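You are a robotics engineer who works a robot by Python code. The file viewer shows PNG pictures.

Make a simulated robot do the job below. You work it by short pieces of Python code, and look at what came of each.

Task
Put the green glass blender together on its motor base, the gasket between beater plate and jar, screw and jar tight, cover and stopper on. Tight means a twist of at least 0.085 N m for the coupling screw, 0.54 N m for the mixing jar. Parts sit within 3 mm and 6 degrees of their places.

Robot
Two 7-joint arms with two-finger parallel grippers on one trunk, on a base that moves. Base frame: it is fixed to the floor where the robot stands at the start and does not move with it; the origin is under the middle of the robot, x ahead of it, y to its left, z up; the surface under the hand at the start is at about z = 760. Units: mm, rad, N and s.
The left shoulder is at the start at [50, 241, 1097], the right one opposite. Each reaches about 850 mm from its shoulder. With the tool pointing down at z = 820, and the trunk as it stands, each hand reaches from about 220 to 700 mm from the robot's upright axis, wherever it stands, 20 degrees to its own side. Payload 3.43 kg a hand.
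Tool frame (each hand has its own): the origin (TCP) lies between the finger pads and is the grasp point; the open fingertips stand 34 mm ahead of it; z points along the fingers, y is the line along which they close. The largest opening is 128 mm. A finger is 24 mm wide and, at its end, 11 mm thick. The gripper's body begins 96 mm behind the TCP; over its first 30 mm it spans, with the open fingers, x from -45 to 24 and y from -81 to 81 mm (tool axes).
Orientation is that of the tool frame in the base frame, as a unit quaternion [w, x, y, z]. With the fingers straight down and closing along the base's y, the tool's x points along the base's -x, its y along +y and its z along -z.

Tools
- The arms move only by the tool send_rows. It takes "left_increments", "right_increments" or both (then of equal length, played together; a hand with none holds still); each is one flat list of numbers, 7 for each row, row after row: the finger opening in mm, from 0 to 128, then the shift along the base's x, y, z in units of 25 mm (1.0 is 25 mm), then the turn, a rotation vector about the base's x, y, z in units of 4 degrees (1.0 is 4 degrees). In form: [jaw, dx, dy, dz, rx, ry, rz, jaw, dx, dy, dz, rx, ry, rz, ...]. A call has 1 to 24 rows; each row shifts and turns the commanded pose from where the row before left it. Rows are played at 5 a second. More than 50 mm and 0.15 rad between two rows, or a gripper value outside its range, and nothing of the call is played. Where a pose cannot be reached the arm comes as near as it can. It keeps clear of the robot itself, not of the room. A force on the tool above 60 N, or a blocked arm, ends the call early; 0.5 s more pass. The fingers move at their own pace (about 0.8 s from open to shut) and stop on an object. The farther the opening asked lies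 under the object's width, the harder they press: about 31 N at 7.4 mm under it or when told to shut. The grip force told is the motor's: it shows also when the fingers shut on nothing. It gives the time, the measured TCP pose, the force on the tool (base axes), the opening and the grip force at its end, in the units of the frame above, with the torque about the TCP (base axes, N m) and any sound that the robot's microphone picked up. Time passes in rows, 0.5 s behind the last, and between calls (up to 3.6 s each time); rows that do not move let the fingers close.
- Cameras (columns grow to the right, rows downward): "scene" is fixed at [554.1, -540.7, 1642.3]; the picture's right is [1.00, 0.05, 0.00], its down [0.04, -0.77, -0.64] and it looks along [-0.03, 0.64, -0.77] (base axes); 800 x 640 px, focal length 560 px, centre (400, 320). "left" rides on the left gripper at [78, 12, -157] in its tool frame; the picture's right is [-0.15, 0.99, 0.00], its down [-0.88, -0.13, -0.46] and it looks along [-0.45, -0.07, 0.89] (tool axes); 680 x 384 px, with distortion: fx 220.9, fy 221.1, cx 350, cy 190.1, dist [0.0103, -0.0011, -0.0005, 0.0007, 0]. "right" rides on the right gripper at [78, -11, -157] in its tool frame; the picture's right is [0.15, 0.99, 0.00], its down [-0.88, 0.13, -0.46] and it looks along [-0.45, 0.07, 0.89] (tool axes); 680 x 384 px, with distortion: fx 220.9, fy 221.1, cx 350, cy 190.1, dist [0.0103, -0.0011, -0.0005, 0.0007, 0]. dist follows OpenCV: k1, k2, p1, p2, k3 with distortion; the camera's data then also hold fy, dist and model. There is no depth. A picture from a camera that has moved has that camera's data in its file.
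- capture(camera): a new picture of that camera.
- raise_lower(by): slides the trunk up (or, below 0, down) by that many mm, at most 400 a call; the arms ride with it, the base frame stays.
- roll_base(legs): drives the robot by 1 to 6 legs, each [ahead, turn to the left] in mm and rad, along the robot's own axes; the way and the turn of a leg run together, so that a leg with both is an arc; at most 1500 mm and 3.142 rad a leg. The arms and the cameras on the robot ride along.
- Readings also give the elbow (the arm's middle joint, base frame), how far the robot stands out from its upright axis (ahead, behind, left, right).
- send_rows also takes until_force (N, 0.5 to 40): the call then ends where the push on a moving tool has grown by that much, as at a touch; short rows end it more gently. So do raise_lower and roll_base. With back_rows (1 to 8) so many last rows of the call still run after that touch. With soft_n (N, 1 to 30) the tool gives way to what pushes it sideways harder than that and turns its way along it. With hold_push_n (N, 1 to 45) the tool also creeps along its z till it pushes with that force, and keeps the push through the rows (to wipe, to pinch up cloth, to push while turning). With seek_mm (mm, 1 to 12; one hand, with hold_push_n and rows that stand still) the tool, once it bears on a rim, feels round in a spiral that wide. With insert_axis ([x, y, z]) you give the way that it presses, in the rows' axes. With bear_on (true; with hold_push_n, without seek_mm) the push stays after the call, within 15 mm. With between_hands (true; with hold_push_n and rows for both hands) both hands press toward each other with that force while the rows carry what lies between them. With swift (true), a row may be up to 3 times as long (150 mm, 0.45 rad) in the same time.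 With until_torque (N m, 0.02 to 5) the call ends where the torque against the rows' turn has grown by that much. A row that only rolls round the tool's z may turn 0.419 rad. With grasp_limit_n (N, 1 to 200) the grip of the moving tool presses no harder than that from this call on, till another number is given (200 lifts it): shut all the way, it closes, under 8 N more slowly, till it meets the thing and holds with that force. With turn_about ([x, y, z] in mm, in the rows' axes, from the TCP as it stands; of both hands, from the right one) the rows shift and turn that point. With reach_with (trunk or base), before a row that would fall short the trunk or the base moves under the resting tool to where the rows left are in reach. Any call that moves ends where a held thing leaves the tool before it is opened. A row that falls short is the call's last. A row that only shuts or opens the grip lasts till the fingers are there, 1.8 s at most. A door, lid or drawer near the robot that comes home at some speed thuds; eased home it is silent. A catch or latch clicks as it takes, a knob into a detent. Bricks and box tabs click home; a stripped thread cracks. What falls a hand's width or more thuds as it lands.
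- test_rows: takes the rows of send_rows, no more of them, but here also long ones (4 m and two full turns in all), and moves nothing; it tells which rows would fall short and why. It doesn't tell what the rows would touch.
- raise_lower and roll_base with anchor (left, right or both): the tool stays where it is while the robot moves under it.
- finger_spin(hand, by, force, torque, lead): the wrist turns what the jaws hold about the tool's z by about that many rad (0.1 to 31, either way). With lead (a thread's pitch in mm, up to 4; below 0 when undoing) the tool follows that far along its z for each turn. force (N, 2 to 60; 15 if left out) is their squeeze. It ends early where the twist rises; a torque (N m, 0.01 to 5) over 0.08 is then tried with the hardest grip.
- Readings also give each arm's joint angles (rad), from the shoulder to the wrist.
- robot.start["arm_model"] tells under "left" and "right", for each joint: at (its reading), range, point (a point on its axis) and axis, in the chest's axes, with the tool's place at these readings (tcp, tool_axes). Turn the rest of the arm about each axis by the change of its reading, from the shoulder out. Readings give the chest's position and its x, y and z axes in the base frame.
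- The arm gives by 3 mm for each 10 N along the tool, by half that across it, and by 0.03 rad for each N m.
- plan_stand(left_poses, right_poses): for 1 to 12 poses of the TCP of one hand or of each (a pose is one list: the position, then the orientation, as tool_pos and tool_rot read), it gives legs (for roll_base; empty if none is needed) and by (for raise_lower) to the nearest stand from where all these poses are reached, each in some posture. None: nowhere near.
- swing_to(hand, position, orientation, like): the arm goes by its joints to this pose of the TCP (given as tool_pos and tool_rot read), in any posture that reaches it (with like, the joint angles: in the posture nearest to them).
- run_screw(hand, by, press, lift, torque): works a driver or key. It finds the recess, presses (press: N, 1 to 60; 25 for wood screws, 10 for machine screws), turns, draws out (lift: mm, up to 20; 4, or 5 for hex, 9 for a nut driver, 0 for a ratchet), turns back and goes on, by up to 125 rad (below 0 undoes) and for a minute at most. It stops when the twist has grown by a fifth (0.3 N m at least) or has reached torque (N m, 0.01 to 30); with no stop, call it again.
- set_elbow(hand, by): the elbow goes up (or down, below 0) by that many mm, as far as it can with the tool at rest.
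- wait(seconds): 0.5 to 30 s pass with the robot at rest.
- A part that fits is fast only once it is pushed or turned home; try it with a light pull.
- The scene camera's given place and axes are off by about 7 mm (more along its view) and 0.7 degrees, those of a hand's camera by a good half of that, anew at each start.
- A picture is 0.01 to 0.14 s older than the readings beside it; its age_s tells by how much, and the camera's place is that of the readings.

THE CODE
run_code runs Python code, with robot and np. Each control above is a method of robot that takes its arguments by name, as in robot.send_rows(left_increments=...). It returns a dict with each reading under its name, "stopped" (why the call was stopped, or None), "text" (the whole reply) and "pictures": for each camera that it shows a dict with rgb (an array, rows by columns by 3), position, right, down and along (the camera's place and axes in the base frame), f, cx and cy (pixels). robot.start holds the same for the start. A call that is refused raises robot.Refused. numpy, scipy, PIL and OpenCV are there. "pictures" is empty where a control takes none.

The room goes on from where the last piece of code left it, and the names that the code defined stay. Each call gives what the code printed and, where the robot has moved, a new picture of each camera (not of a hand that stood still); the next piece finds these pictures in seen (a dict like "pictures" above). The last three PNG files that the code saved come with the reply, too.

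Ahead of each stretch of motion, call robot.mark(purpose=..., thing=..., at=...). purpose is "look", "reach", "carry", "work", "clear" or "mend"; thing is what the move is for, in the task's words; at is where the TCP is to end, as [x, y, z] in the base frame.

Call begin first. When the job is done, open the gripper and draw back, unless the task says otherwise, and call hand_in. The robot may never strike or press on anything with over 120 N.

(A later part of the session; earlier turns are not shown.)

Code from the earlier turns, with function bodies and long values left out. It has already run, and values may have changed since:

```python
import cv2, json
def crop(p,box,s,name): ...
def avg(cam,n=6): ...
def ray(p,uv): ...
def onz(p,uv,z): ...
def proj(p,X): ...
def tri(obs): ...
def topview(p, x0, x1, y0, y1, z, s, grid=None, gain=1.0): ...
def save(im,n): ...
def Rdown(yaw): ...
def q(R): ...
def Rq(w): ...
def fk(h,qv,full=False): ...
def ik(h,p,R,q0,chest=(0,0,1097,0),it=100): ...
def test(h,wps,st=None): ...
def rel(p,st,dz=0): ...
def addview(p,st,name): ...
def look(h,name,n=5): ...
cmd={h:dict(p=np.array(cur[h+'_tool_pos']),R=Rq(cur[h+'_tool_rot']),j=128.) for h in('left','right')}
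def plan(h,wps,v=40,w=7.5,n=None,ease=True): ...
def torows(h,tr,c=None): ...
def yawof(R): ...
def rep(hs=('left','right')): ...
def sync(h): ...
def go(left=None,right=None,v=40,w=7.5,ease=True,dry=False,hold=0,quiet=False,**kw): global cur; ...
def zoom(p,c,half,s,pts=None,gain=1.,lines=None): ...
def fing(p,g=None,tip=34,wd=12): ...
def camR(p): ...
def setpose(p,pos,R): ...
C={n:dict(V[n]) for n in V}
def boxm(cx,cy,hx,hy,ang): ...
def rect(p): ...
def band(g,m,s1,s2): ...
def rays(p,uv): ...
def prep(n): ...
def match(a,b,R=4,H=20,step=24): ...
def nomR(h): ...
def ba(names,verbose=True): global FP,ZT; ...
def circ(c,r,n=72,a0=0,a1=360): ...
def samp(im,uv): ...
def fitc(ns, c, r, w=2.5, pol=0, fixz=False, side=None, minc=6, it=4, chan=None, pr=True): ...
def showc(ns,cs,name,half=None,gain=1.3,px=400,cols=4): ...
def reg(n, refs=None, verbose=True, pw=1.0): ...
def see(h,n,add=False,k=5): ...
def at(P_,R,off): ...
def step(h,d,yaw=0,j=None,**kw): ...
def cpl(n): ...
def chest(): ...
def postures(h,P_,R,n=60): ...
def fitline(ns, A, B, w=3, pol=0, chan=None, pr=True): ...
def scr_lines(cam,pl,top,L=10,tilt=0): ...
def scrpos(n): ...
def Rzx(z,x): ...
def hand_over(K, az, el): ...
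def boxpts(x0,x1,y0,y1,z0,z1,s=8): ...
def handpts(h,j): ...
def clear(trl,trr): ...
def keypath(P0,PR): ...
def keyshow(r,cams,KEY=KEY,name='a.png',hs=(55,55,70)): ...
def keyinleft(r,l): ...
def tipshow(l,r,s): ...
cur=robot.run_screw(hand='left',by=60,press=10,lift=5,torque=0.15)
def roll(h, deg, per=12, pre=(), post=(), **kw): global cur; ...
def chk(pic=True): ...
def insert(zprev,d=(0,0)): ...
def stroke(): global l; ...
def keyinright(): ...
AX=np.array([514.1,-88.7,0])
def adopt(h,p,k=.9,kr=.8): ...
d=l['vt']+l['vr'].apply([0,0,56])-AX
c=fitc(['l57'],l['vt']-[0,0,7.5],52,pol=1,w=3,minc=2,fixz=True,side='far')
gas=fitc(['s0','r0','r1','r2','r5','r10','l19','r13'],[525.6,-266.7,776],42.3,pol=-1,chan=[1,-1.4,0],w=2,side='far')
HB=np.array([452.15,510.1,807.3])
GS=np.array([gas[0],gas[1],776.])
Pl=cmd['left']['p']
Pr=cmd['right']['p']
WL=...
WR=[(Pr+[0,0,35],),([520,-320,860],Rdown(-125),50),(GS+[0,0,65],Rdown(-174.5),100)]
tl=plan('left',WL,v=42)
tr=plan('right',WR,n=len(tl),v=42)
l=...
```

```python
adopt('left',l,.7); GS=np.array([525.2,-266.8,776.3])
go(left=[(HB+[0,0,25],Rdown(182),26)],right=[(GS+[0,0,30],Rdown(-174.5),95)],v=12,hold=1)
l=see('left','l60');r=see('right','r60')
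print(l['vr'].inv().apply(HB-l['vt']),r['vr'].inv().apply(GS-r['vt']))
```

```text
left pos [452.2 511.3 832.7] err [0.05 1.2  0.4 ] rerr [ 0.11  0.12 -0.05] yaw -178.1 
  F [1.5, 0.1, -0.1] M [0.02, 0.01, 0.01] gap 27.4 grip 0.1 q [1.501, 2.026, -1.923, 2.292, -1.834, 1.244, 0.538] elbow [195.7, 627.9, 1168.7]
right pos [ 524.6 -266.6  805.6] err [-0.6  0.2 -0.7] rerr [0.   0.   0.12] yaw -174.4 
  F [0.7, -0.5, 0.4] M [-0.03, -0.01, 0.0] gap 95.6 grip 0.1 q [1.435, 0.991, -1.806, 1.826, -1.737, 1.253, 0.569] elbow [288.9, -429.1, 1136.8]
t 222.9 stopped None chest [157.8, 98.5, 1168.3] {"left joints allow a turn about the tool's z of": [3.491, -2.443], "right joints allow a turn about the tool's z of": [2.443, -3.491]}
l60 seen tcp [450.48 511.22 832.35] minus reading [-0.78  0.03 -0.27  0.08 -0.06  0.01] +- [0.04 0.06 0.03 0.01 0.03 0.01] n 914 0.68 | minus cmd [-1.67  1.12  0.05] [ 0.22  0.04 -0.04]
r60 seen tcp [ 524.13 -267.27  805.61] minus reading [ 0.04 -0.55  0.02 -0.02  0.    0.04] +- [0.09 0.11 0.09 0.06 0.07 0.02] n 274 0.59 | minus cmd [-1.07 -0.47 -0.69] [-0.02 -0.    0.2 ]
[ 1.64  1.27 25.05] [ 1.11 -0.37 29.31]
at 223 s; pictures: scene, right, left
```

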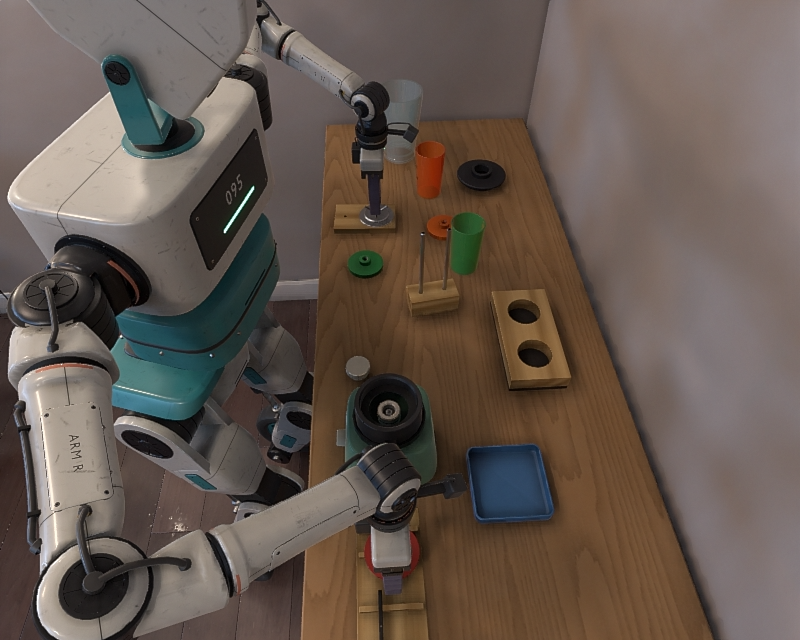

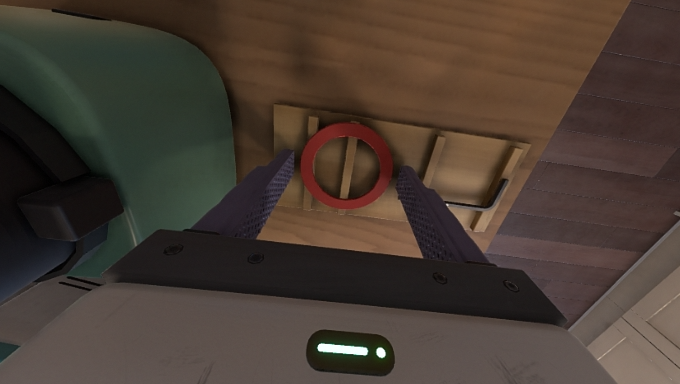

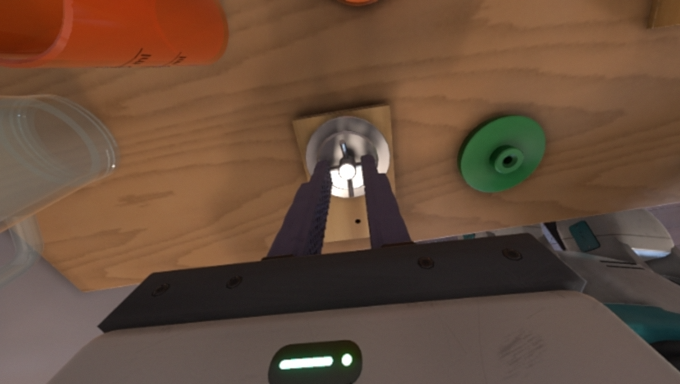

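```python
step('left',[1.2,-1.0,-.5],j=22,quiet=True)
step('left',[0,0,0],j=0)
l=see('left','l61'); bo=l['vr'].inv().apply([452.15,510.1,776.1]-l['vt']); print('plate bottom in tool',bo); a=zoom(l,(347,160),55,7,gain=1.2)
robot.mark(purpose='carry',thing='beater plate',at=[514,-89,951])
step('left',[0,0,35],v=14)
l=see('left','l62'); s=see('scene','s62'); save(np.hstack([a,zoom(l,(347,160),55,7,gain=1.2)]),'a.png'); save(zoom(s,proj(s,[452,510,800])[0],32,12,gain=1.3),'b.png')
```

```text
left pos [452.1 509.7 832.8] err [-1.25  0.6   1.  ] rerr [ 0.11  0.   -0.05] yaw -178.1 
  F [-0.2, 0.2, 0.5] M [-0.04, 0.0, 0.02] gap 14.8 grip 30.9 q [1.503, 2.021, -1.918, 2.293, -1.829, 1.248, 0.543] elbow [198.0, 632.6, 1169.8]
t 224.4 stopped None chest [157.8, 98.6, 1168.3] {'left_mean force': [-0.26, 0.2, 0.07], 'right_mean force': [-0.01, -0.18, -0.24], "left joints allow a turn about the tool's z of": [3.491, -2.443]}
l61 seen tcp [452.09 509.61 833.36] minus reading [-0.09  0.26  0.15  0.02 -0.03 -0.02] +- [0.04 0.06 0.04 0.01 0.03 0.01] n 939 0.72 | minus cmd [-1.26  0.51  1.56] [ 0.12  0.05 -0.03]
plate bottom in tool [ 0.12 -0.37 57.26]
left pos [453.5 509.7 870. ] err [0.15 0.6  3.2 ] rerr [ 0.11  0.   -0.05] yaw -178.1 
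  F [0.1, 0.0, -1.3] M [0.01, 0.04, 0.0] gap 14.8 grip 30.9 q [1.513, 2.058, -1.791, 2.327, -1.742, 1.358, 0.518] elbow [184.8, 628.6, 1168.3]
t 225.7 stopped None chest [157.8, 98.7, 1168.3] {"left joints allow a turn about the tool's z of": [3.491, -2.443]}
l62 seen tcp [453.2  510.18 868.35] minus reading [-0.26  0.36 -1.07  0.07 -0.03 -0.02] +- [0.05 0.06 0.04 0.01 0.03 0.  ] n 1048 0.73 | minus cmd [-0.15  1.08  1.55] [ 0.2   0.01 -0.  ]
at 226 s; pictures: scene, left, a.png, b.png
```

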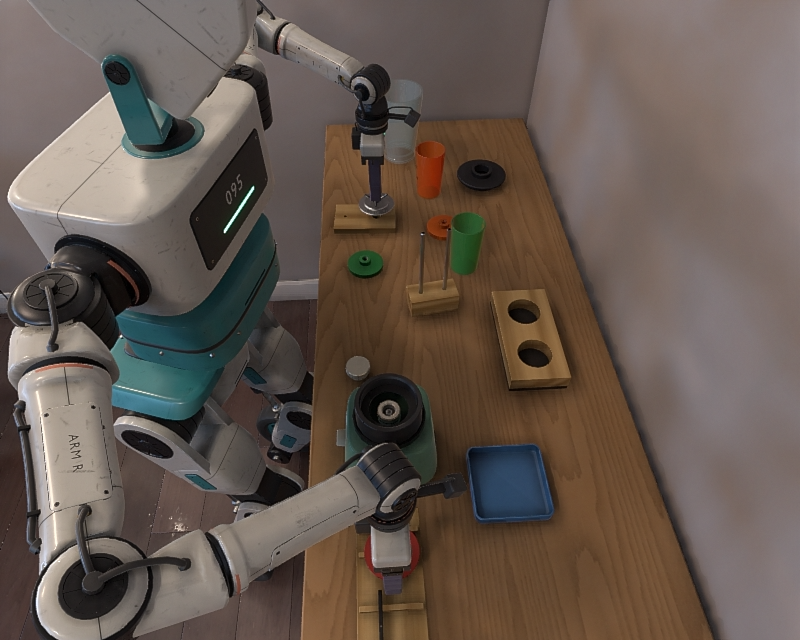

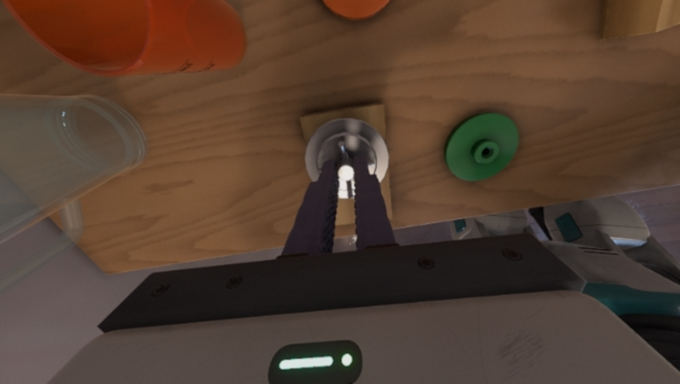

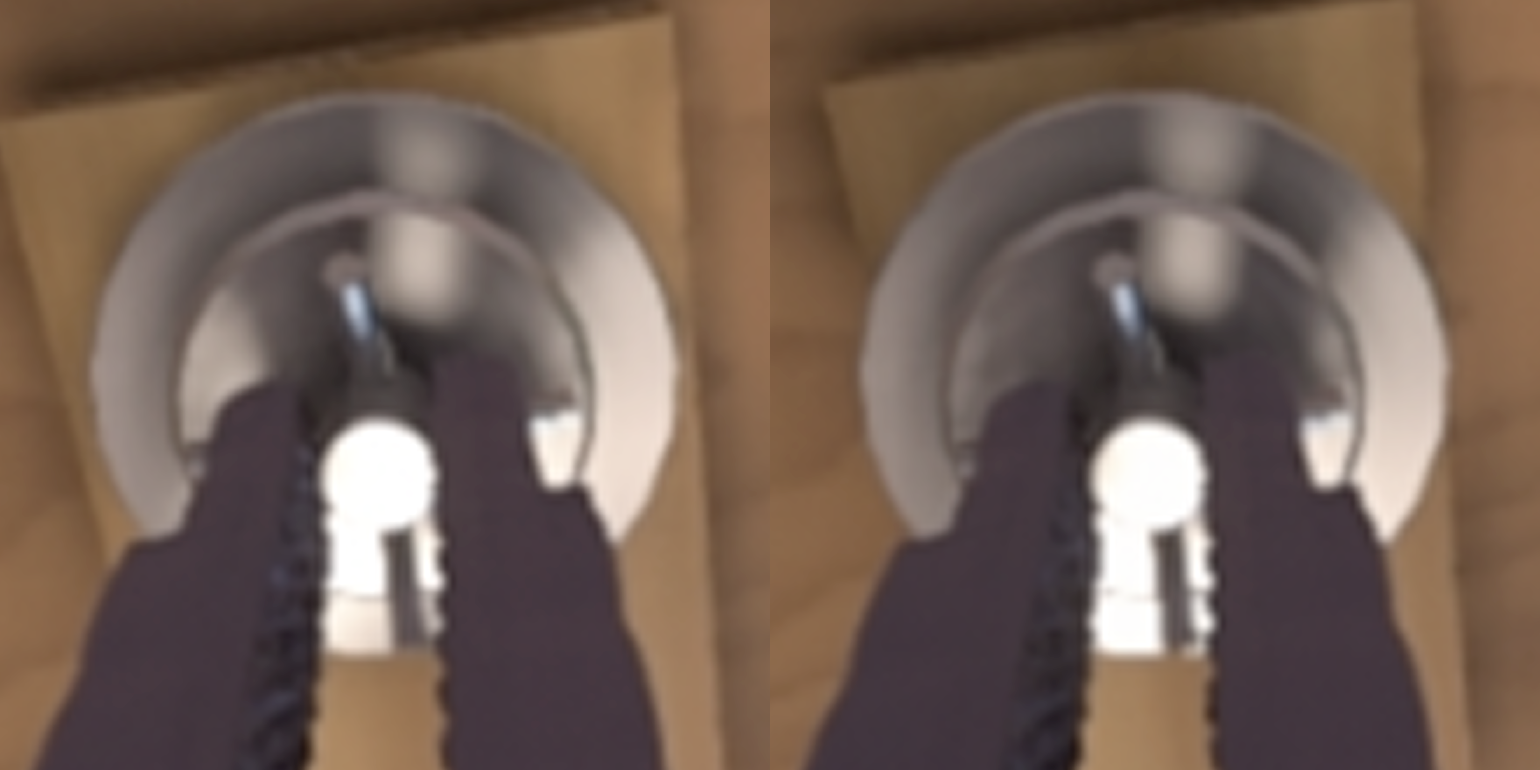

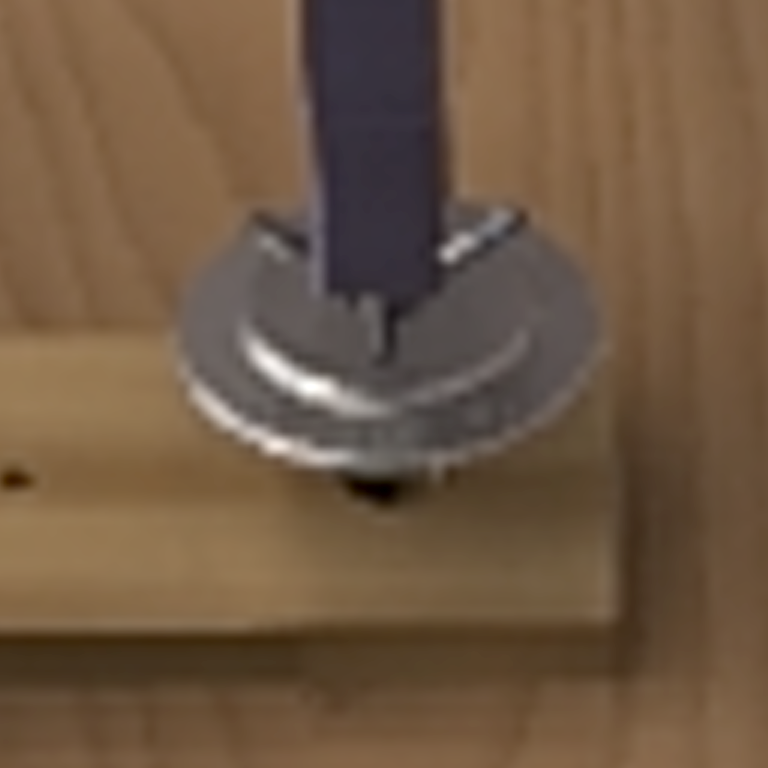

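```python
adopt('left',l,.6)
AX=np.array([513.95,-88.7,0])
WL=[([470,480,930],),([505,390,1015],),([495,240,1048],),([508,0,1030],),([513,-78,1008],),(AX+[0,0,993],Rdown(182)),(AX+[0,0,976],)]
tl=plan('left',WL,v=36); c=cmd['right']; print(clear(tl[-6:],[(c['p'],c['R'],c['j'])]*6),clear([(AX+[0,0,950],Rdown(182),30)],[(c['p'],c['R'],c['j'])]))
if go(left=WL,v=36,dry=True):
    go(left=WL,v=36,hold=2); l=see('left','l63'); s=see('scene','s63'); r=see('right','r63')
    c=fitc(['l63'],l['vt']-[0,0,54.5],41.5,pol=-1,w=2,fixz=True); print(l['vr'].inv().apply(c[:3]-l['vt']),c[:3]-AX)
    fitc(['l63','s62'],AX+[0,0,914.4],52,pol=1,w=2,side='far',minc=3)
    save(np.hstack([zoom(l,(347,160),65,6,gain=1.4),zoom(s,proj(s,AX+[0,0,920])[0],65,6,gain=1.4)]),'a.png')
```

```text
[169. 134.  98.  63.  52.  51.] [51.]
22 rows: every row is in reach
left pos [514.9 -90.2 976. ] err [ 0.95 -1.5   0.  ] rerr [-0.11 -0.12  0.06] yaw -177.9 
  F [0.8, 0.0, -1.8] M [-0.02, -0.04, -0.03] gap 14.8 grip 30.7 q [1.709, -0.117, -1.58, 1.407, -1.433, 1.571, 1.758] elbow [541.1, 208.1, 1209.5]
t 230.6 stopped None chest [157.5, 99.4, 1168.8] {'left_mean force': [0.35, -0.21, -1.01], 'right_mean force': [0.18, -0.54, 0.05], "left joints allow a turn about the tool's z of": [4.712, -1.222]}
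l63 seen tcp [514.55 -89.63 976.18] minus reading [ 0.43  0.93 -0.01  0.09 -0.01 -0.03] +- [0.1  0.08 0.07 0.01 0.02 0.  ] n 1113 0.69 | minus cmd [ 0.6  -0.93  0.18] [-0.   -0.07  0.04]
r63 seen tcp [ 524.26 -267.34  806.11] minus reading [-0.07 -0.15  0.27 -0.02 -0.01  0.05] +- [0.09 0.12 0.09 0.07 0.07 0.03] n 273 0.63 | minus cmd [-0.94 -0.54 -0.19] [-0.03 -0.08  0.2 ]
[515.11 -89.71 921.68  42.  ] [(56, 0.14)]
[ 0.49  0.1  54.5 ] [  1.16  -1.01 921.68]
[513.81 -88.8  913.63  52.37] [(33, 0.11), (35, 0.11)]
at 231 s; pictures: scene, left, a.png
```

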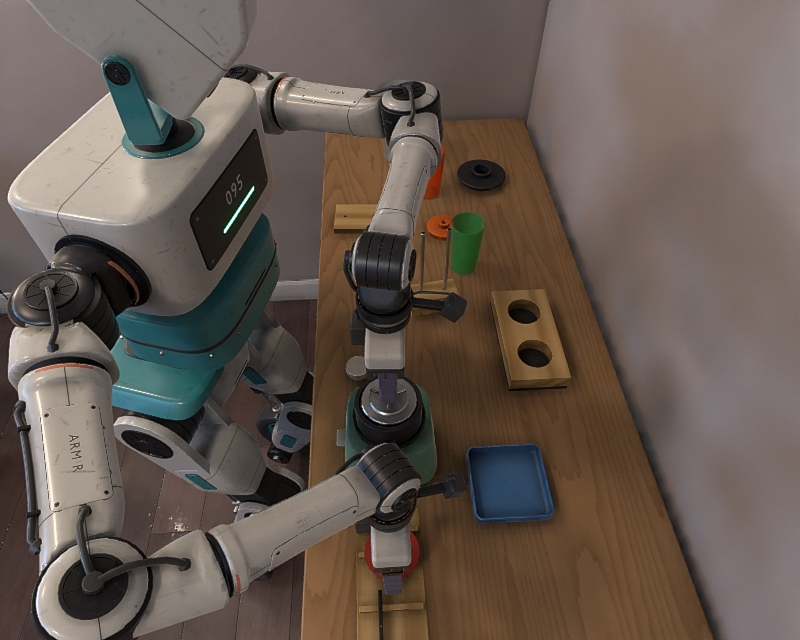

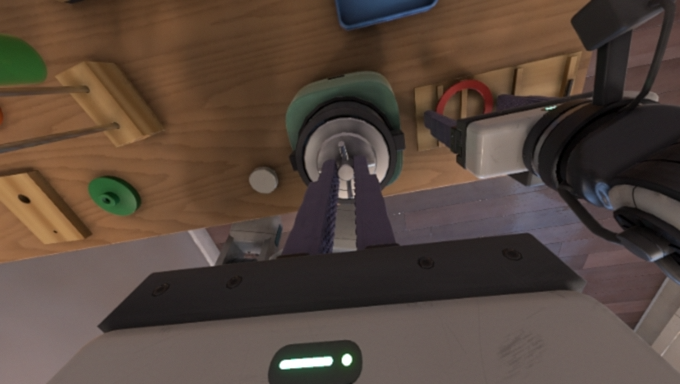

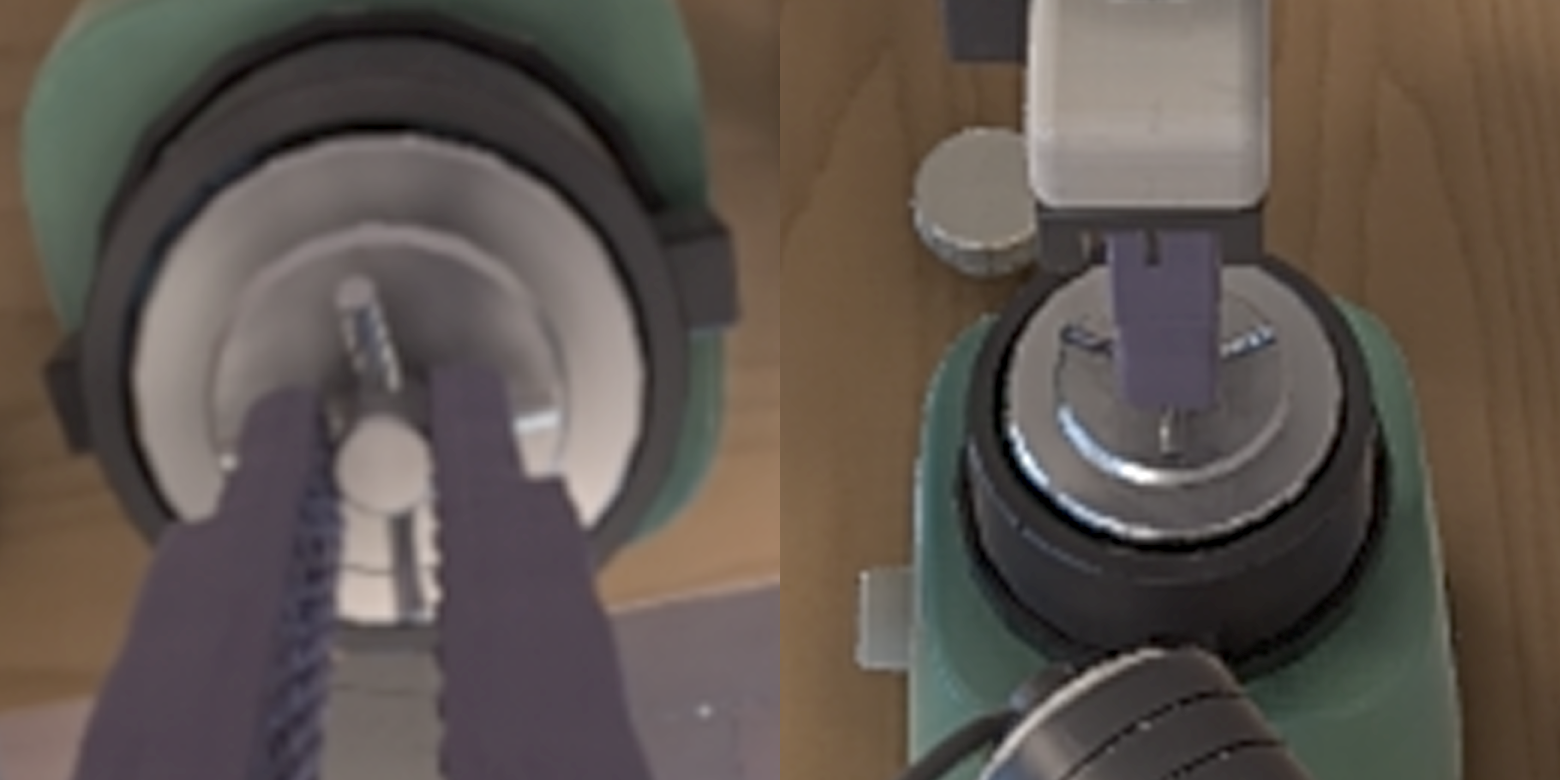

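```python
P0=cmd['left']['p']+[-.9,.7,0]
go(left=[(P0-[0,0,2],),(P0-[0,0,30],)],v=3,ease=False,until_force=4)
l=see('left','l64'); cmd['left']['p'][2]=l['vt'][2]; print('plate bottom',l['vt']+l['vr'].apply([.3,0,57.3])-AX)
c=fitc(['l64'],l['vt']-[0,0,54.5],41.5,pol=-1,w=2,fixz=True); print(l['vr'].inv().apply(c[:3]-l['vt']))
s=see('scene','s64'); save(np.hstack([zoom(l,(347,160),65,6,gain=1.4),zoom(s,proj(s,AX+[0,0,920])[0],65,6,gain=1.4)]),'a.png')
```

```text
left pos [514.3 -88.8 952.8] err [ 1.25 -0.8   6.8 ] rerr [ 0.   -0.11  0.06] yaw -177.9 
  F [-0.3, -0.5, 0.8] M [0.0, 0.02, -0.01] gap 14.8 grip 31.4 q [1.672, -0.115, -1.614, 1.419, -1.464, 1.532, 1.766] elbow [542.1, 209.6, 1198.9]
t 233.2 stopped stopped in row 11 (left hand): the force on the tool changed by as much as was asked; the commanded pose now lies on the row's line, as far along as the tool got chest [157.4, 99.4, 1168.7] {"left joints allow a turn about the tool's z of": [4.712, -1.222], 'stopped in row 11 (left hand)': "the force on the tool changed by as much as was asked; the commanded pose now lies on the row's line, as far along as the tool got"}
l64 seen tcp [513.75 -88.96 952.31] minus reading [-0.39  0.56 -0.33  0.04  0.01 -0.02] +- [0.09 0.08 0.07 0.01 0.02 0.  ] n 1049 0.72 | minus cmd [ 0.7  -0.96  6.31] [ 0.03 -0.05  0.05]
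plate bottom [  0.15  -0.21 895.01]
[513.4  -88.86 897.81  41.46] [(57, 0.09)]
[-0.4  -0.08 54.5 ]
at 233 s; pictures: scene, left, a.png
```

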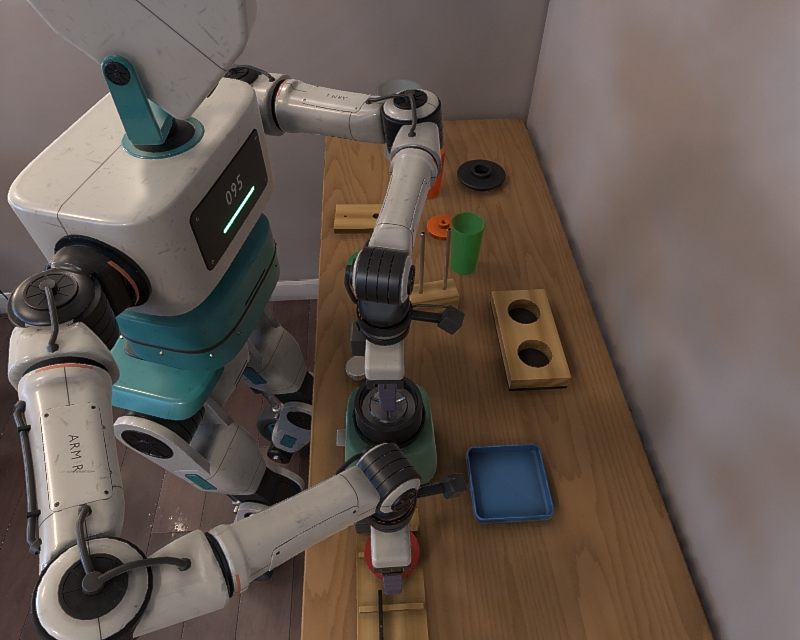

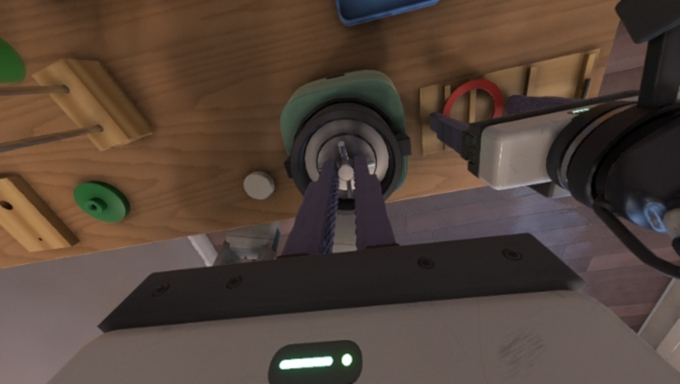

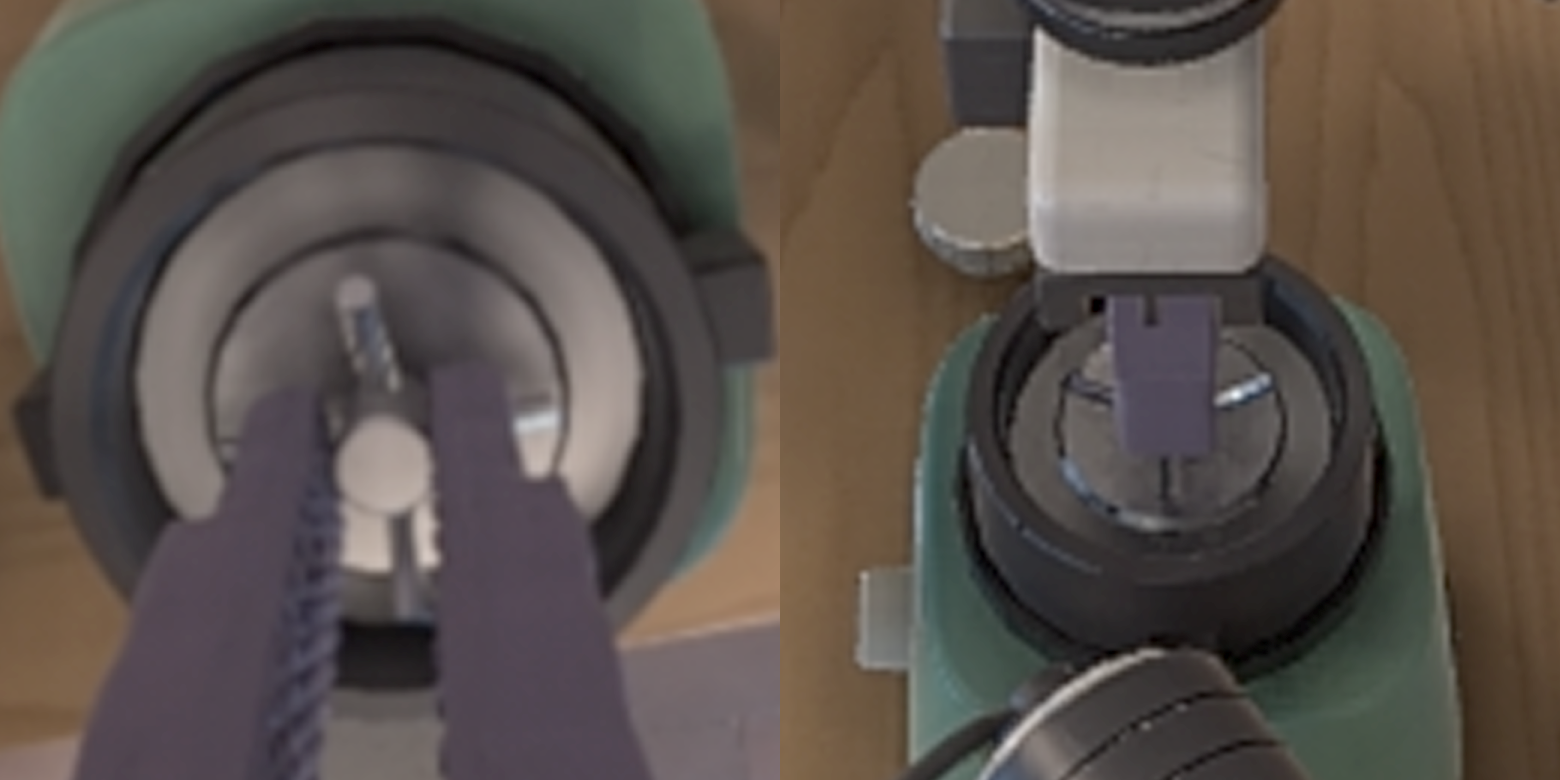

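```python
jb=tri([(C['s0'],(320+397/5,60+475/5)),(C['r0'],(400+1130/5,110+470/5)),(C['l0'],(340+880/4,110+268/4))]); print(jb)
for z in(940,945,950,955): print(onz(C['s0'],(320+398/5,60+156/5),z), np.linalg.norm(onz(C['s0'],(320+281/5,60+156/5),z)-onz(C['s0'],(320+514/5,60+156/5),z)))
cv_=tri([(C['s0'],(320+807/5,60+545/5)),(C['r0'],(400+772/5,110+782/5))]); print(cv_)
def enh(im):
    f=im.astype(np.float32); m=cv2.GaussianBlur(f,(0,0),25); return np.clip(m+(f-m)*2.8,0,255).astype(np.uint8)
J=jb[0]
cs=[[J[0],J[1],761,41],[J[0],J[1],948,57]]
save(np.vstack([np.hstack([enh(zoom(C['s0'],(395,122),50,7)),enh(zoom(C['r21'],(346,226),25,14))]),np.hstack([enh(zoom(C['l59'],(87,160),87.5,4)),enh(zoom(C['l0'],(610,200),70,5))])]),'a.png')
save(np.hstack([zoom(C[n],proj(C[n],cv_[0]-[0,0,15])[0],35,8,gain=2.2) for n in['s0','r1','l1']]),'b.png')
save(np.hstack([zoom(C[n],proj(C[n],[445.3,66,775])[0],hh,210/hh,gain=1.5)[:420,:420] for n,hh in[('s0',20),('l50',42),('l53',30),('l13',21)]]),'c.png')
```

```text
(array([496.06, 785.18, 760.43]), [array([-0.3,  0.5]), array([0. , 0.1]), array([0.7, 0.3])])
[498.03 794.94 940.  ] 116.5214195523543
[498.41 785.59 945.  ] 115.70307569994597
[498.79 776.23 950.  ] 114.88473184753754
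[499.17 766.87 955.  ] 114.06638799512905
(array([711.93, 688.27, 788.94]), [array([-0. ,  0.3]), array([0.3, 0.2])])
at 233 s; pictures: a.png, b.png, c.png
```

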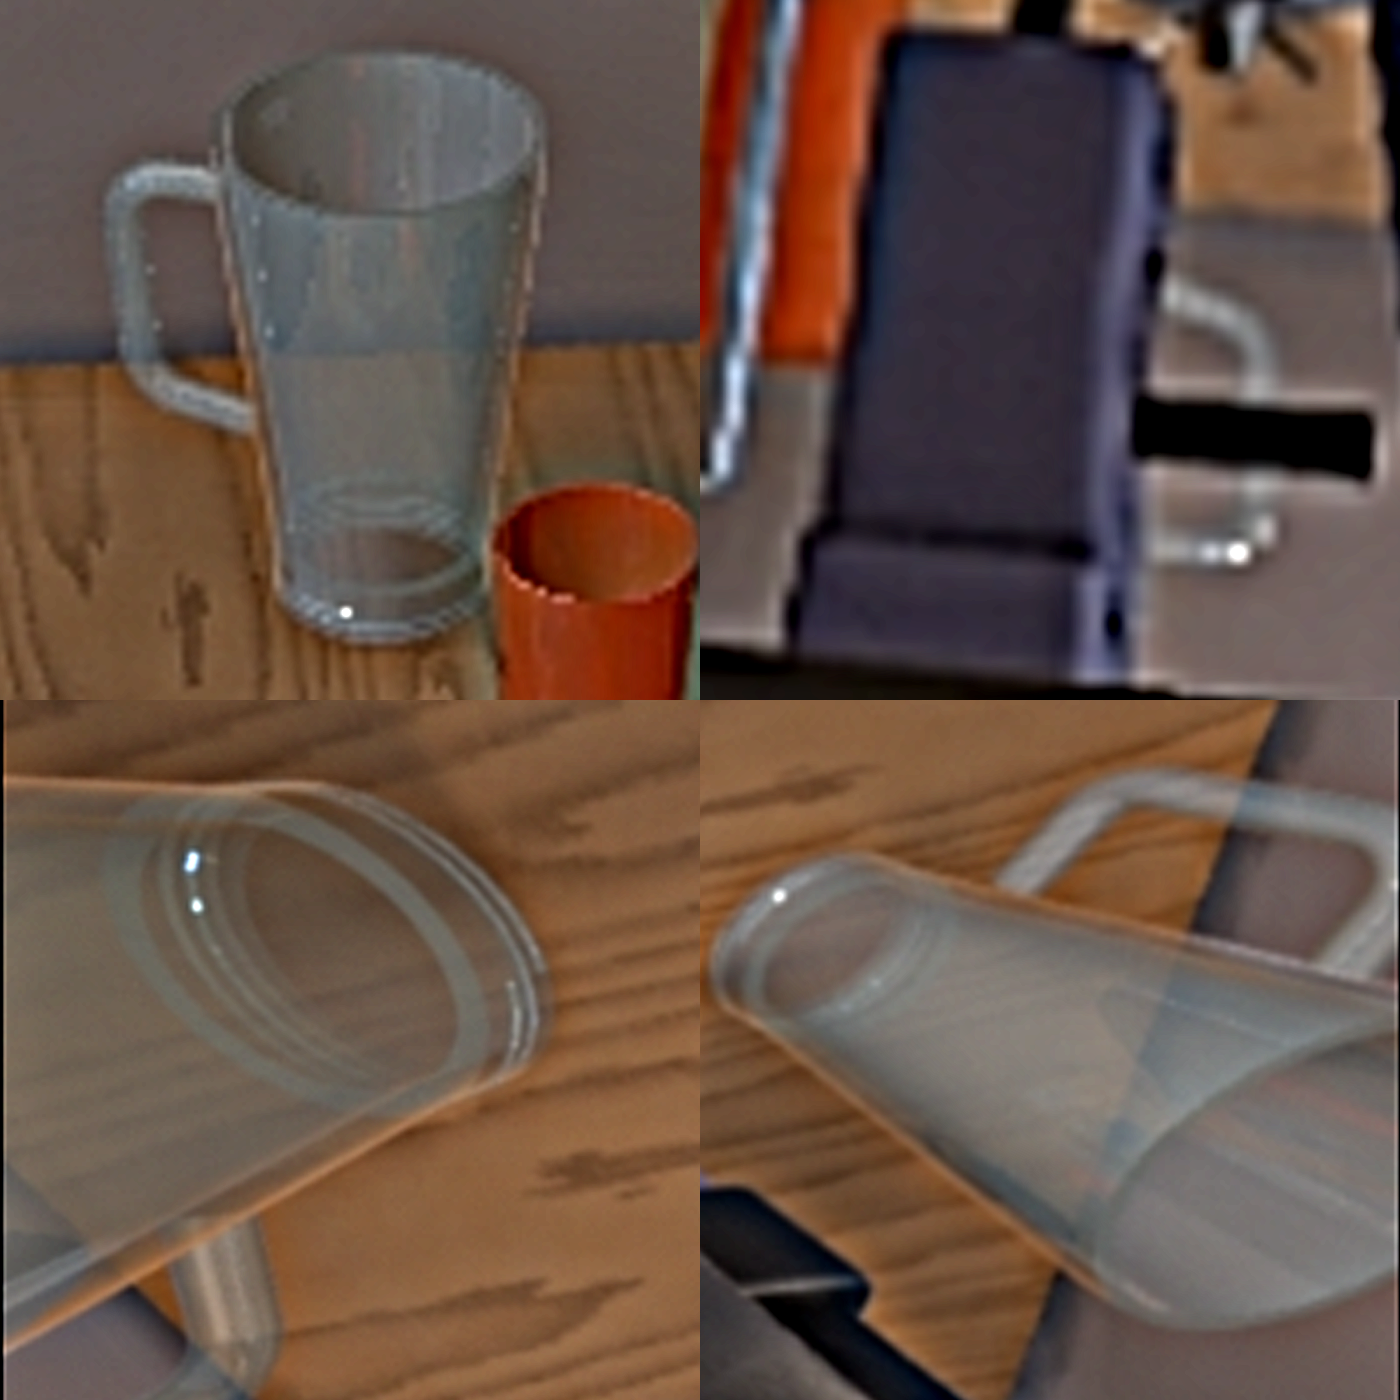

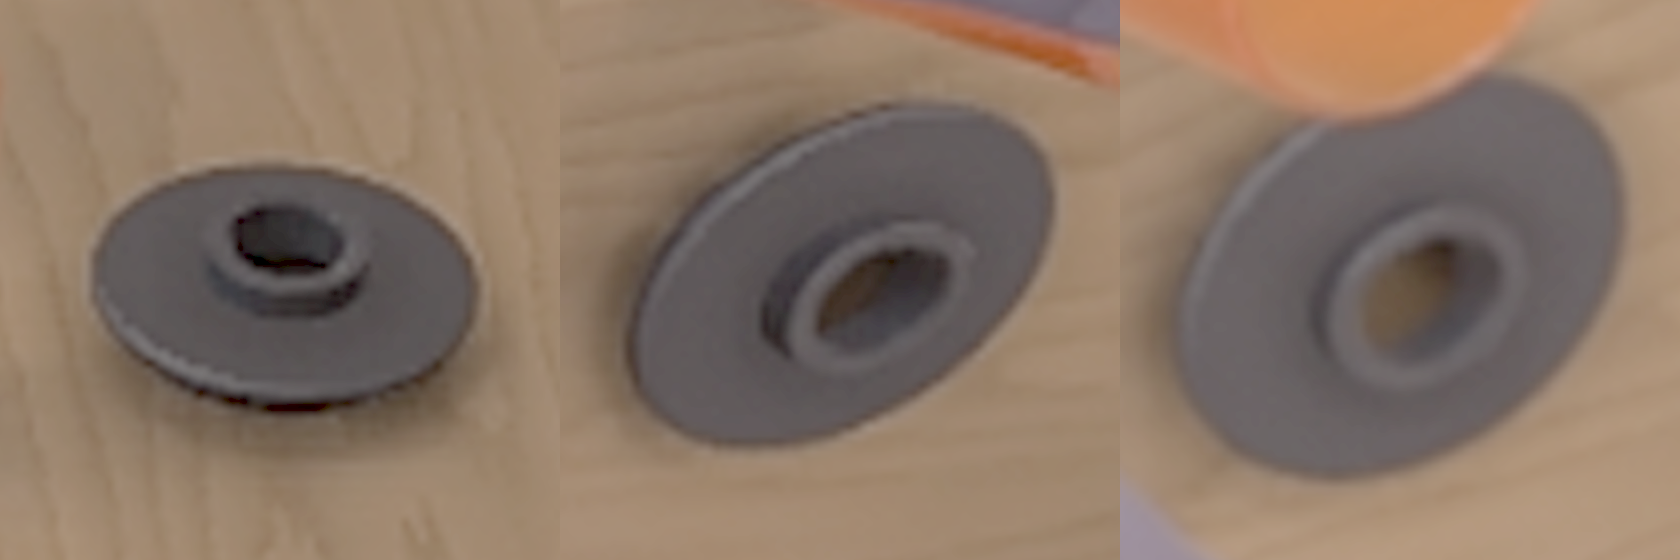

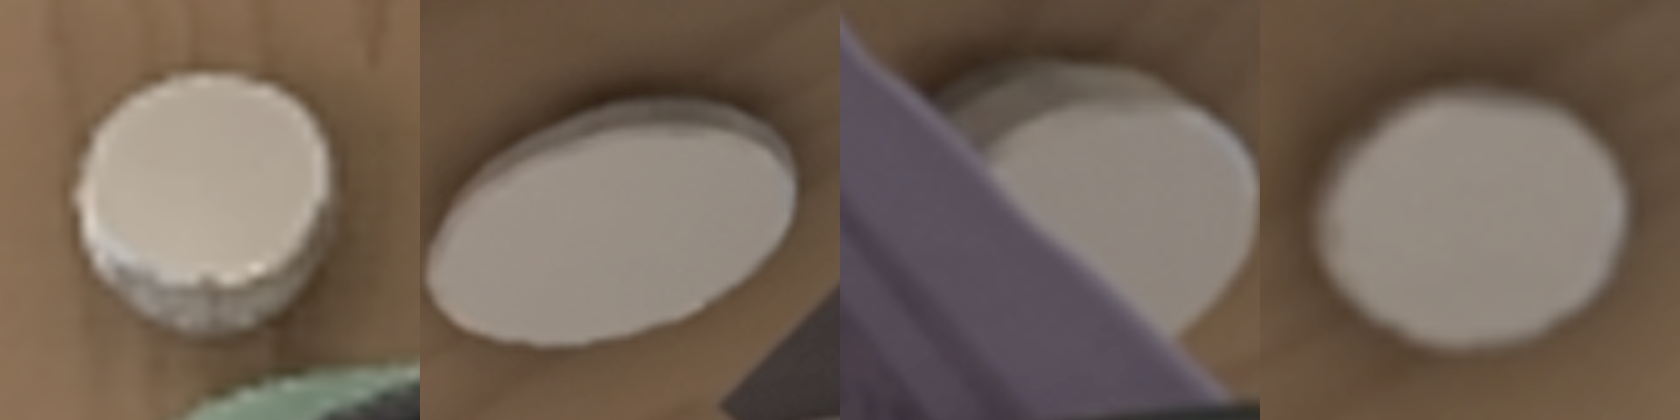

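```python
robot.mark(purpose='clear',thing='beater plate',at=[514,-89,990])
step('left',[0,0,0],j=30,quiet=True)
JT=np.array([497.5,785.3,945.])
Pl=cmd['left']['p']
WL=[(Pl+[0,0,30],),([512,-30,1012],None,45),([505,240,1032],None,80),([520,450,1022],None,128),([503,720,1012],),(JT+[0,0,58],Rdown(182),128)]
WJ=[(JT+[0,0,5],),(JT+[0,0,35],),([455,700,1005],),([450,600,1030],),([485,400,1110],Rdown(195)),([480,240,1140],Rdown(205)),([505,0,1145],Rdown(225)),([514,-89,1135],Rdown(238)),([514,-89,1090],)]
go(left=WL,v=42,dry=True); go(left=WL+WJ,v=42,dry=True)
```

```text
24 rows: every row is in reach
49 rows: left hand would fall short: row 21, 22, 23, 24 (row 21: joint 2 at its end (1 is at the shoulder); short by 66.0 mm and 0.087 rad; another posture of the arm reaches the last pose; with reach_with the robot looks for a place from which the rows are in reach)
at 234 s; pictures: scene, left
```

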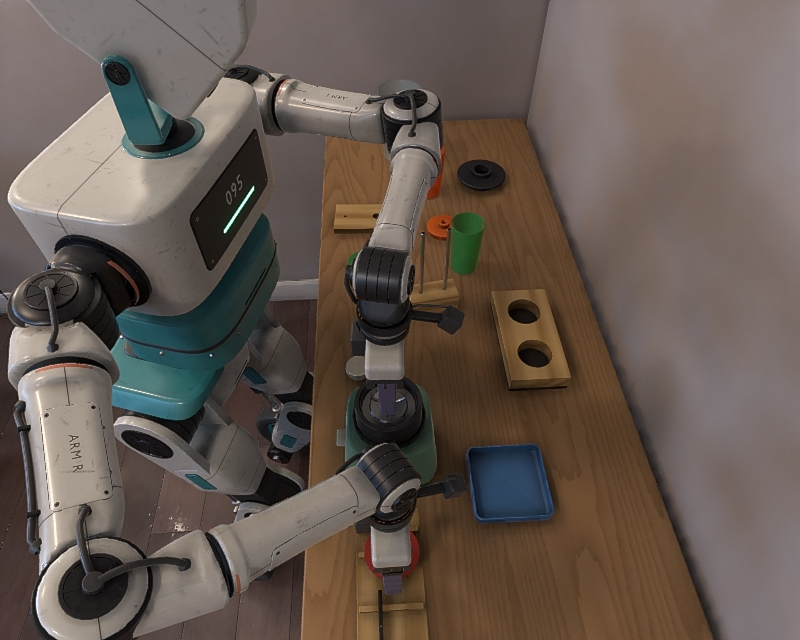

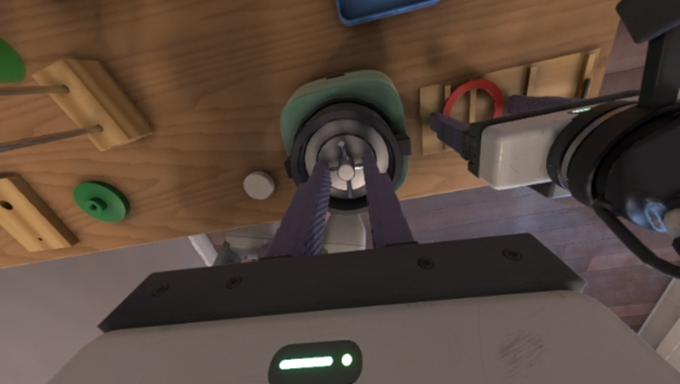

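```python
WJ=[(JT+[0,0,5],),(JT+[0,0,35],),([450,700,1000],),([445,600,1005],),([485,440,1010],Rdown(190)),([492,330,1010],Rdown(195)),([470,235,1030],Rdown(200)),([478,120,1120],Rdown(212)),([500,0,1140],Rdown(225)),([514,-89,1135],Rdown(238)),([514,-89,1090],)]
def dry(h,W):
    c=dict(cmd[h]); tr=[]
    for w in W:
        p,R,j=(list(w)+[None,None])[:3]; last=tr[-1] if tr else (c['p'],c['R'],c['j']); tr.append((last[0] if p is None else np.array(p,float),last[1] if R is None else R,last[2] if j is None else j))
    print(robot.test_rows(**{h+'_increments':torows(h,tr)})['text'])
dry('left',WL+WJ)
```

```text
every row is in reach
at 234 s; pictures: scene
```

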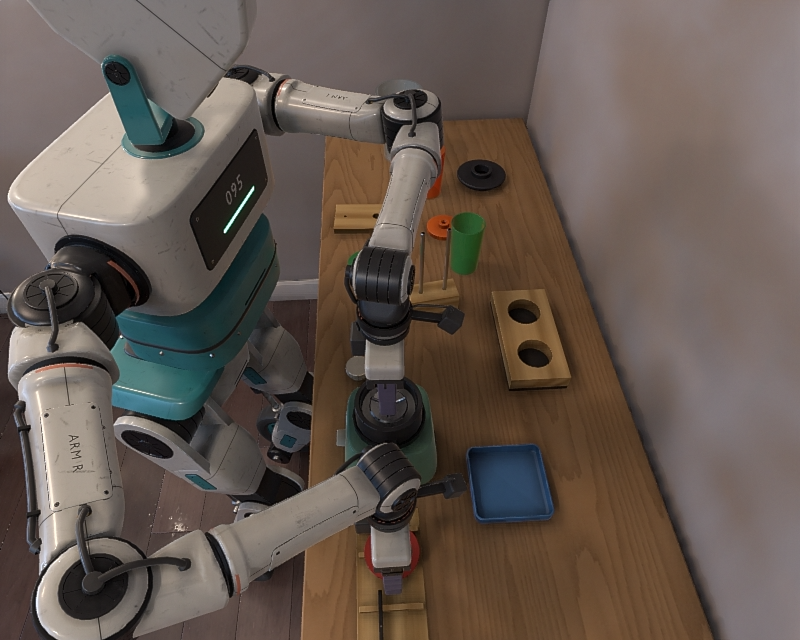

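```python
robot.mark(purpose='reach',thing='gasket',at=[525,-267,806])
step('right',[0,0,0],j=60,grasp_limit_n=10)
r=see('right','r65'); adopt('right',r,1,1)
def gpos(n,z):
    p=C[n]; c=fitc([n],p['vt']-[0,0,z],42,pol=-1,chan=[1,-1.4,0],w=3,fixz=True,side='far',pr=False); c2=fitc([n],p['vt']-[0,0,z],30.3,pol=1,chan=[1,-1.4,0],w=3,fixz=True,pr=False)
    print('gasket in tool',p['vr'].inv().apply(c[:3]-p['vt']),c[3].round(2),p['vr'].inv().apply(c2[:3]-p['vt']),c2[3].round(2),'world',c[:3]); return c
gz=r['vt'][2]-776.3; gpos('r65',gz)
if 78<cur['right_finger_gap']<86:
    robot.mark(purpose='carry',thing='gasket',at=[514,-89,949])
    go(left=[(Pl+[0,0,35],)],right=[(cmd['right']['p']+[0,0,30],)],v=15)
    r=see('right','r66'); gpos('r66',gz)
```

```text
right pos [ 524.6 -266.7  806.1] err [-0.6  0.1 -0.2] rerr [ 0.01 -0.11  0.12] yaw -174.4 
  F [0.3, 0.6, -0.6] M [0.0, 0.01, 0.03] gap 83.6 grip 8.3 q [1.436, 0.993, -1.806, 1.826, -1.737, 1.255, 0.569] elbow [289.0, -428.4, 1139.0]
t 235.7 stopped None chest [157.5, 99.4, 1168.8] {'left_mean force': [-0.06, -0.02, 0.19], 'right_mean force': [0.19, -0.04, 0.0], "right joints allow a turn about the tool's z of": [2.443, -3.491]}
r65 seen tcp [ 524.19 -267.46  806.1 ] minus reading [-0.04 -0.27  0.3  -0.01 -0.01  0.06] +- [0.09 0.12 0.1  0.07 0.07 0.02] n 275 0.63 | minus cmd [-1.01 -0.66 -0.2 ] [-0.02 -0.07  0.2 ]
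gasket in tool [ 0.8   0.17 29.8 ] 42.14 [ 1.33  0.09 29.8 ] 30.67 world [ 525.04 -267.56  776.3 ]
left pos [513.2 -88.2 987.2] err [ 0.15 -0.2  -0.11] rerr [ 0.   -0.11  0.06] yaw -177.9 
  F [0.2, 0.3, -0.1] M [0.01, 0.01, -0.01] gap 29.9 grip 0.1 q [1.726, -0.113, -1.564, 1.412, -1.419, 1.587, 1.763] elbow [540.1, 210.2, 1217.4]
right pos [ 523.2 -268.3  836.6] err [-0.99 -0.84  0.5 ] rerr [ 0.02 -0.04 -0.08] yaw -174.4 
  F [-0.3, 0.7, -0.1] M [-0.02, 0.0, -0.02] gap 83.6 grip 7.9 q [1.485, 1.019, -1.773, 1.868, -1.696, 1.321, 0.569] elbow [285.0, -431.5, 1147.3]
t 237.1 stopped None chest [157.5, 99.4, 1168.8] {"left joints allow a turn about the tool's z of": [4.712, -1.222], "right joints allow a turn about the tool's z of": [2.443, -3.491]}
r66 seen tcp [ 523.04 -267.62  836.25] minus reading [ 0.11  0.71 -0.23  0.01  0.06  0.09] +- [0.12 0.12 0.1  0.06 0.07 0.02] n 320 0.57 | minus cmd [-1.15 -0.15  0.15] [-0.02  0.05 -0.02]
gasket in tool [ 0.63  0.18 29.8 ] 42.04 [ 1.17  0.13 29.8 ] 30.57 world [ 523.7  -267.75  806.45]
at 237 s; pictures: scene, right, left
```

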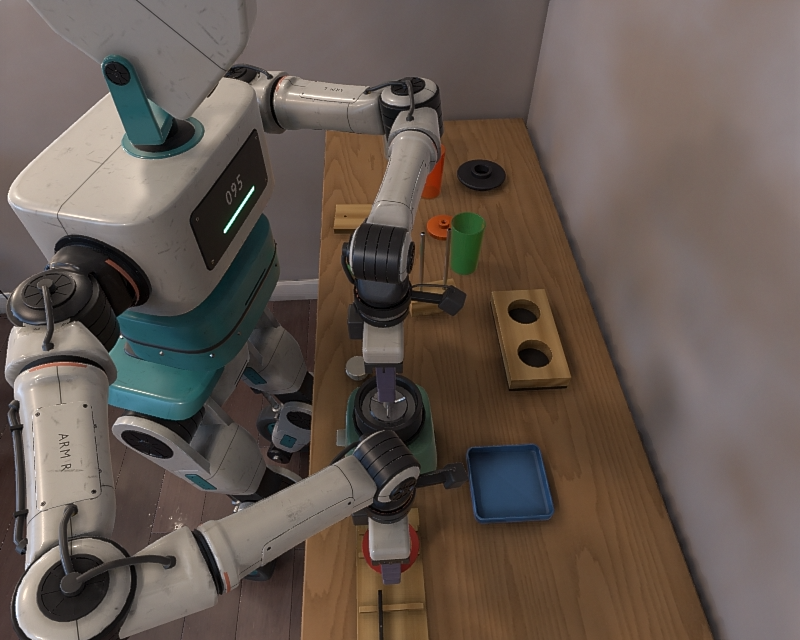

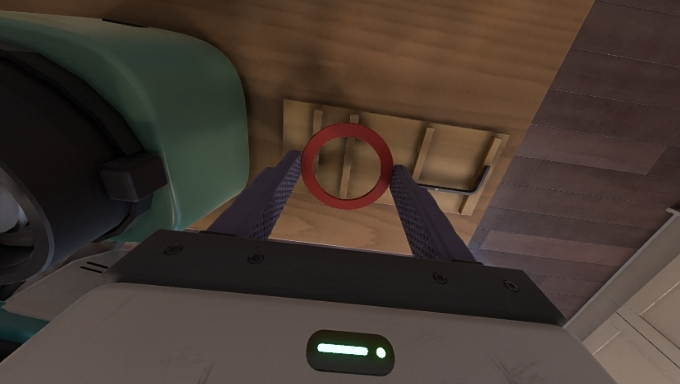

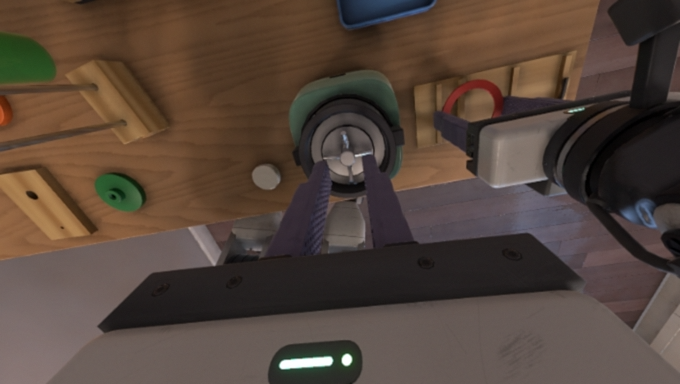

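```python
goff=np.array([.8,.15,0]); RG=Rdown(-174.5); Pr=cmd['right']['p']
WR=[([523,-262,930],),([520,-225,975],),([515,-110,980],),(at(AX+[0,0,968],RG,goff),RG),(at(AX+[0,0,953],RG,goff),)]
WL=WL[1:]
tl=plan('left',WL,v=42);tr=plan('right',WR,n=len(tl),v=42); print(len(tl),clear(tl,tr))
if go(left=WL,right=WR,v=42,dry=True) and clear(tl,tr).min()>40:
    go(left=WL,right=WR,v=42)
    l=see('left','l67',True);r=see('right','r67');s=see('scene','s67'); gpos('r67',gz)
    fitc(['r67'],AX+[0,0,914.3],52,pol=1,w=2,side='far',minc=3,fixz=True)
    save(np.hstack([zoom(r,(347,165),65,6,gain=1.4),zoom(s,proj(s,AX+[0,0,920])[0],65,6,gain=1.4)]),'a.png')
    save(np.hstack([enh(topview(l,387,577,705,865,z,5,10)) for z in(761,945)]),'b.png')
```

```text
23 [ 65.  90. 126. 153. 186. 222. 260. 295. 327. 359. 391. 420. 447. 473. 501. 528. 555. 583. 610. 639. 668. 696. 710.]
23 rows: every row is in reach
left pos [ 497.   787.1 1000.5] err [-0.5  1.8 -2.5] rerr [-0.11 -0.   -0.05] yaw -178.1 
  F [1.1, -0.4, 0.2] M [0.02, 0.01, -0.02] gap 127.9 grip 0.1 q [1.473, 1.874, -1.293, 1.199, -1.609, 1.752, -0.44] elbow [245.0, 636.2, 1184.6]
right pos [513.7 -87.9 951.2] err [ 0.56  0.73 -1.8 ] rerr [0.   0.   0.12] yaw -174.4 
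  F [0.5, 0.4, 0.1] M [-0.03, -0.01, 0.01] gap 83.6 grip 8.3 q [1.689, 0.614, -1.649, 2.016, -1.487, 1.52, 1.094] elbow [383.4, -360.7, 1203.8]
t 242.2 stopped None chest [158.2, 98.1, 1171.0] {"left joints allow a turn about the tool's z of": [2.443, -3.316], "right joints allow a turn about the tool's z of": [1.92, -4.014]}
l67 seen tcp [ 496.68  787.59 1001.11] minus reading [-0.42  0.15 -0.07  0.01  0.01  0.02] +- [0.19 0.17 0.19 0.03 0.04 0.01] n 551 0.71 | minus cmd [-0.82  2.29 -1.89] [-0.1   0.   -0.03]
r67 seen tcp [513.15 -87.84 951.02] minus reading [-0.35  0.21 -0.07 -0.02  0.07  0.04] +- [0.09 0.08 0.04 0.01 0.03 0.  ] n 1130 0.63 | minus cmd [ 0.01  0.79 -1.98] [-0.05  0.09  0.19]
gasket in tool [ 0.82  0.32 29.79] 42.52 [ 1.09  0.11 29.79] 30.47 world [513.95 -88.1  921.23]
[514.67 -88.59 914.3   52.56] [(50, 0.3)]
at 242 s; pictures: scene, right, left, a.png, b.png
```

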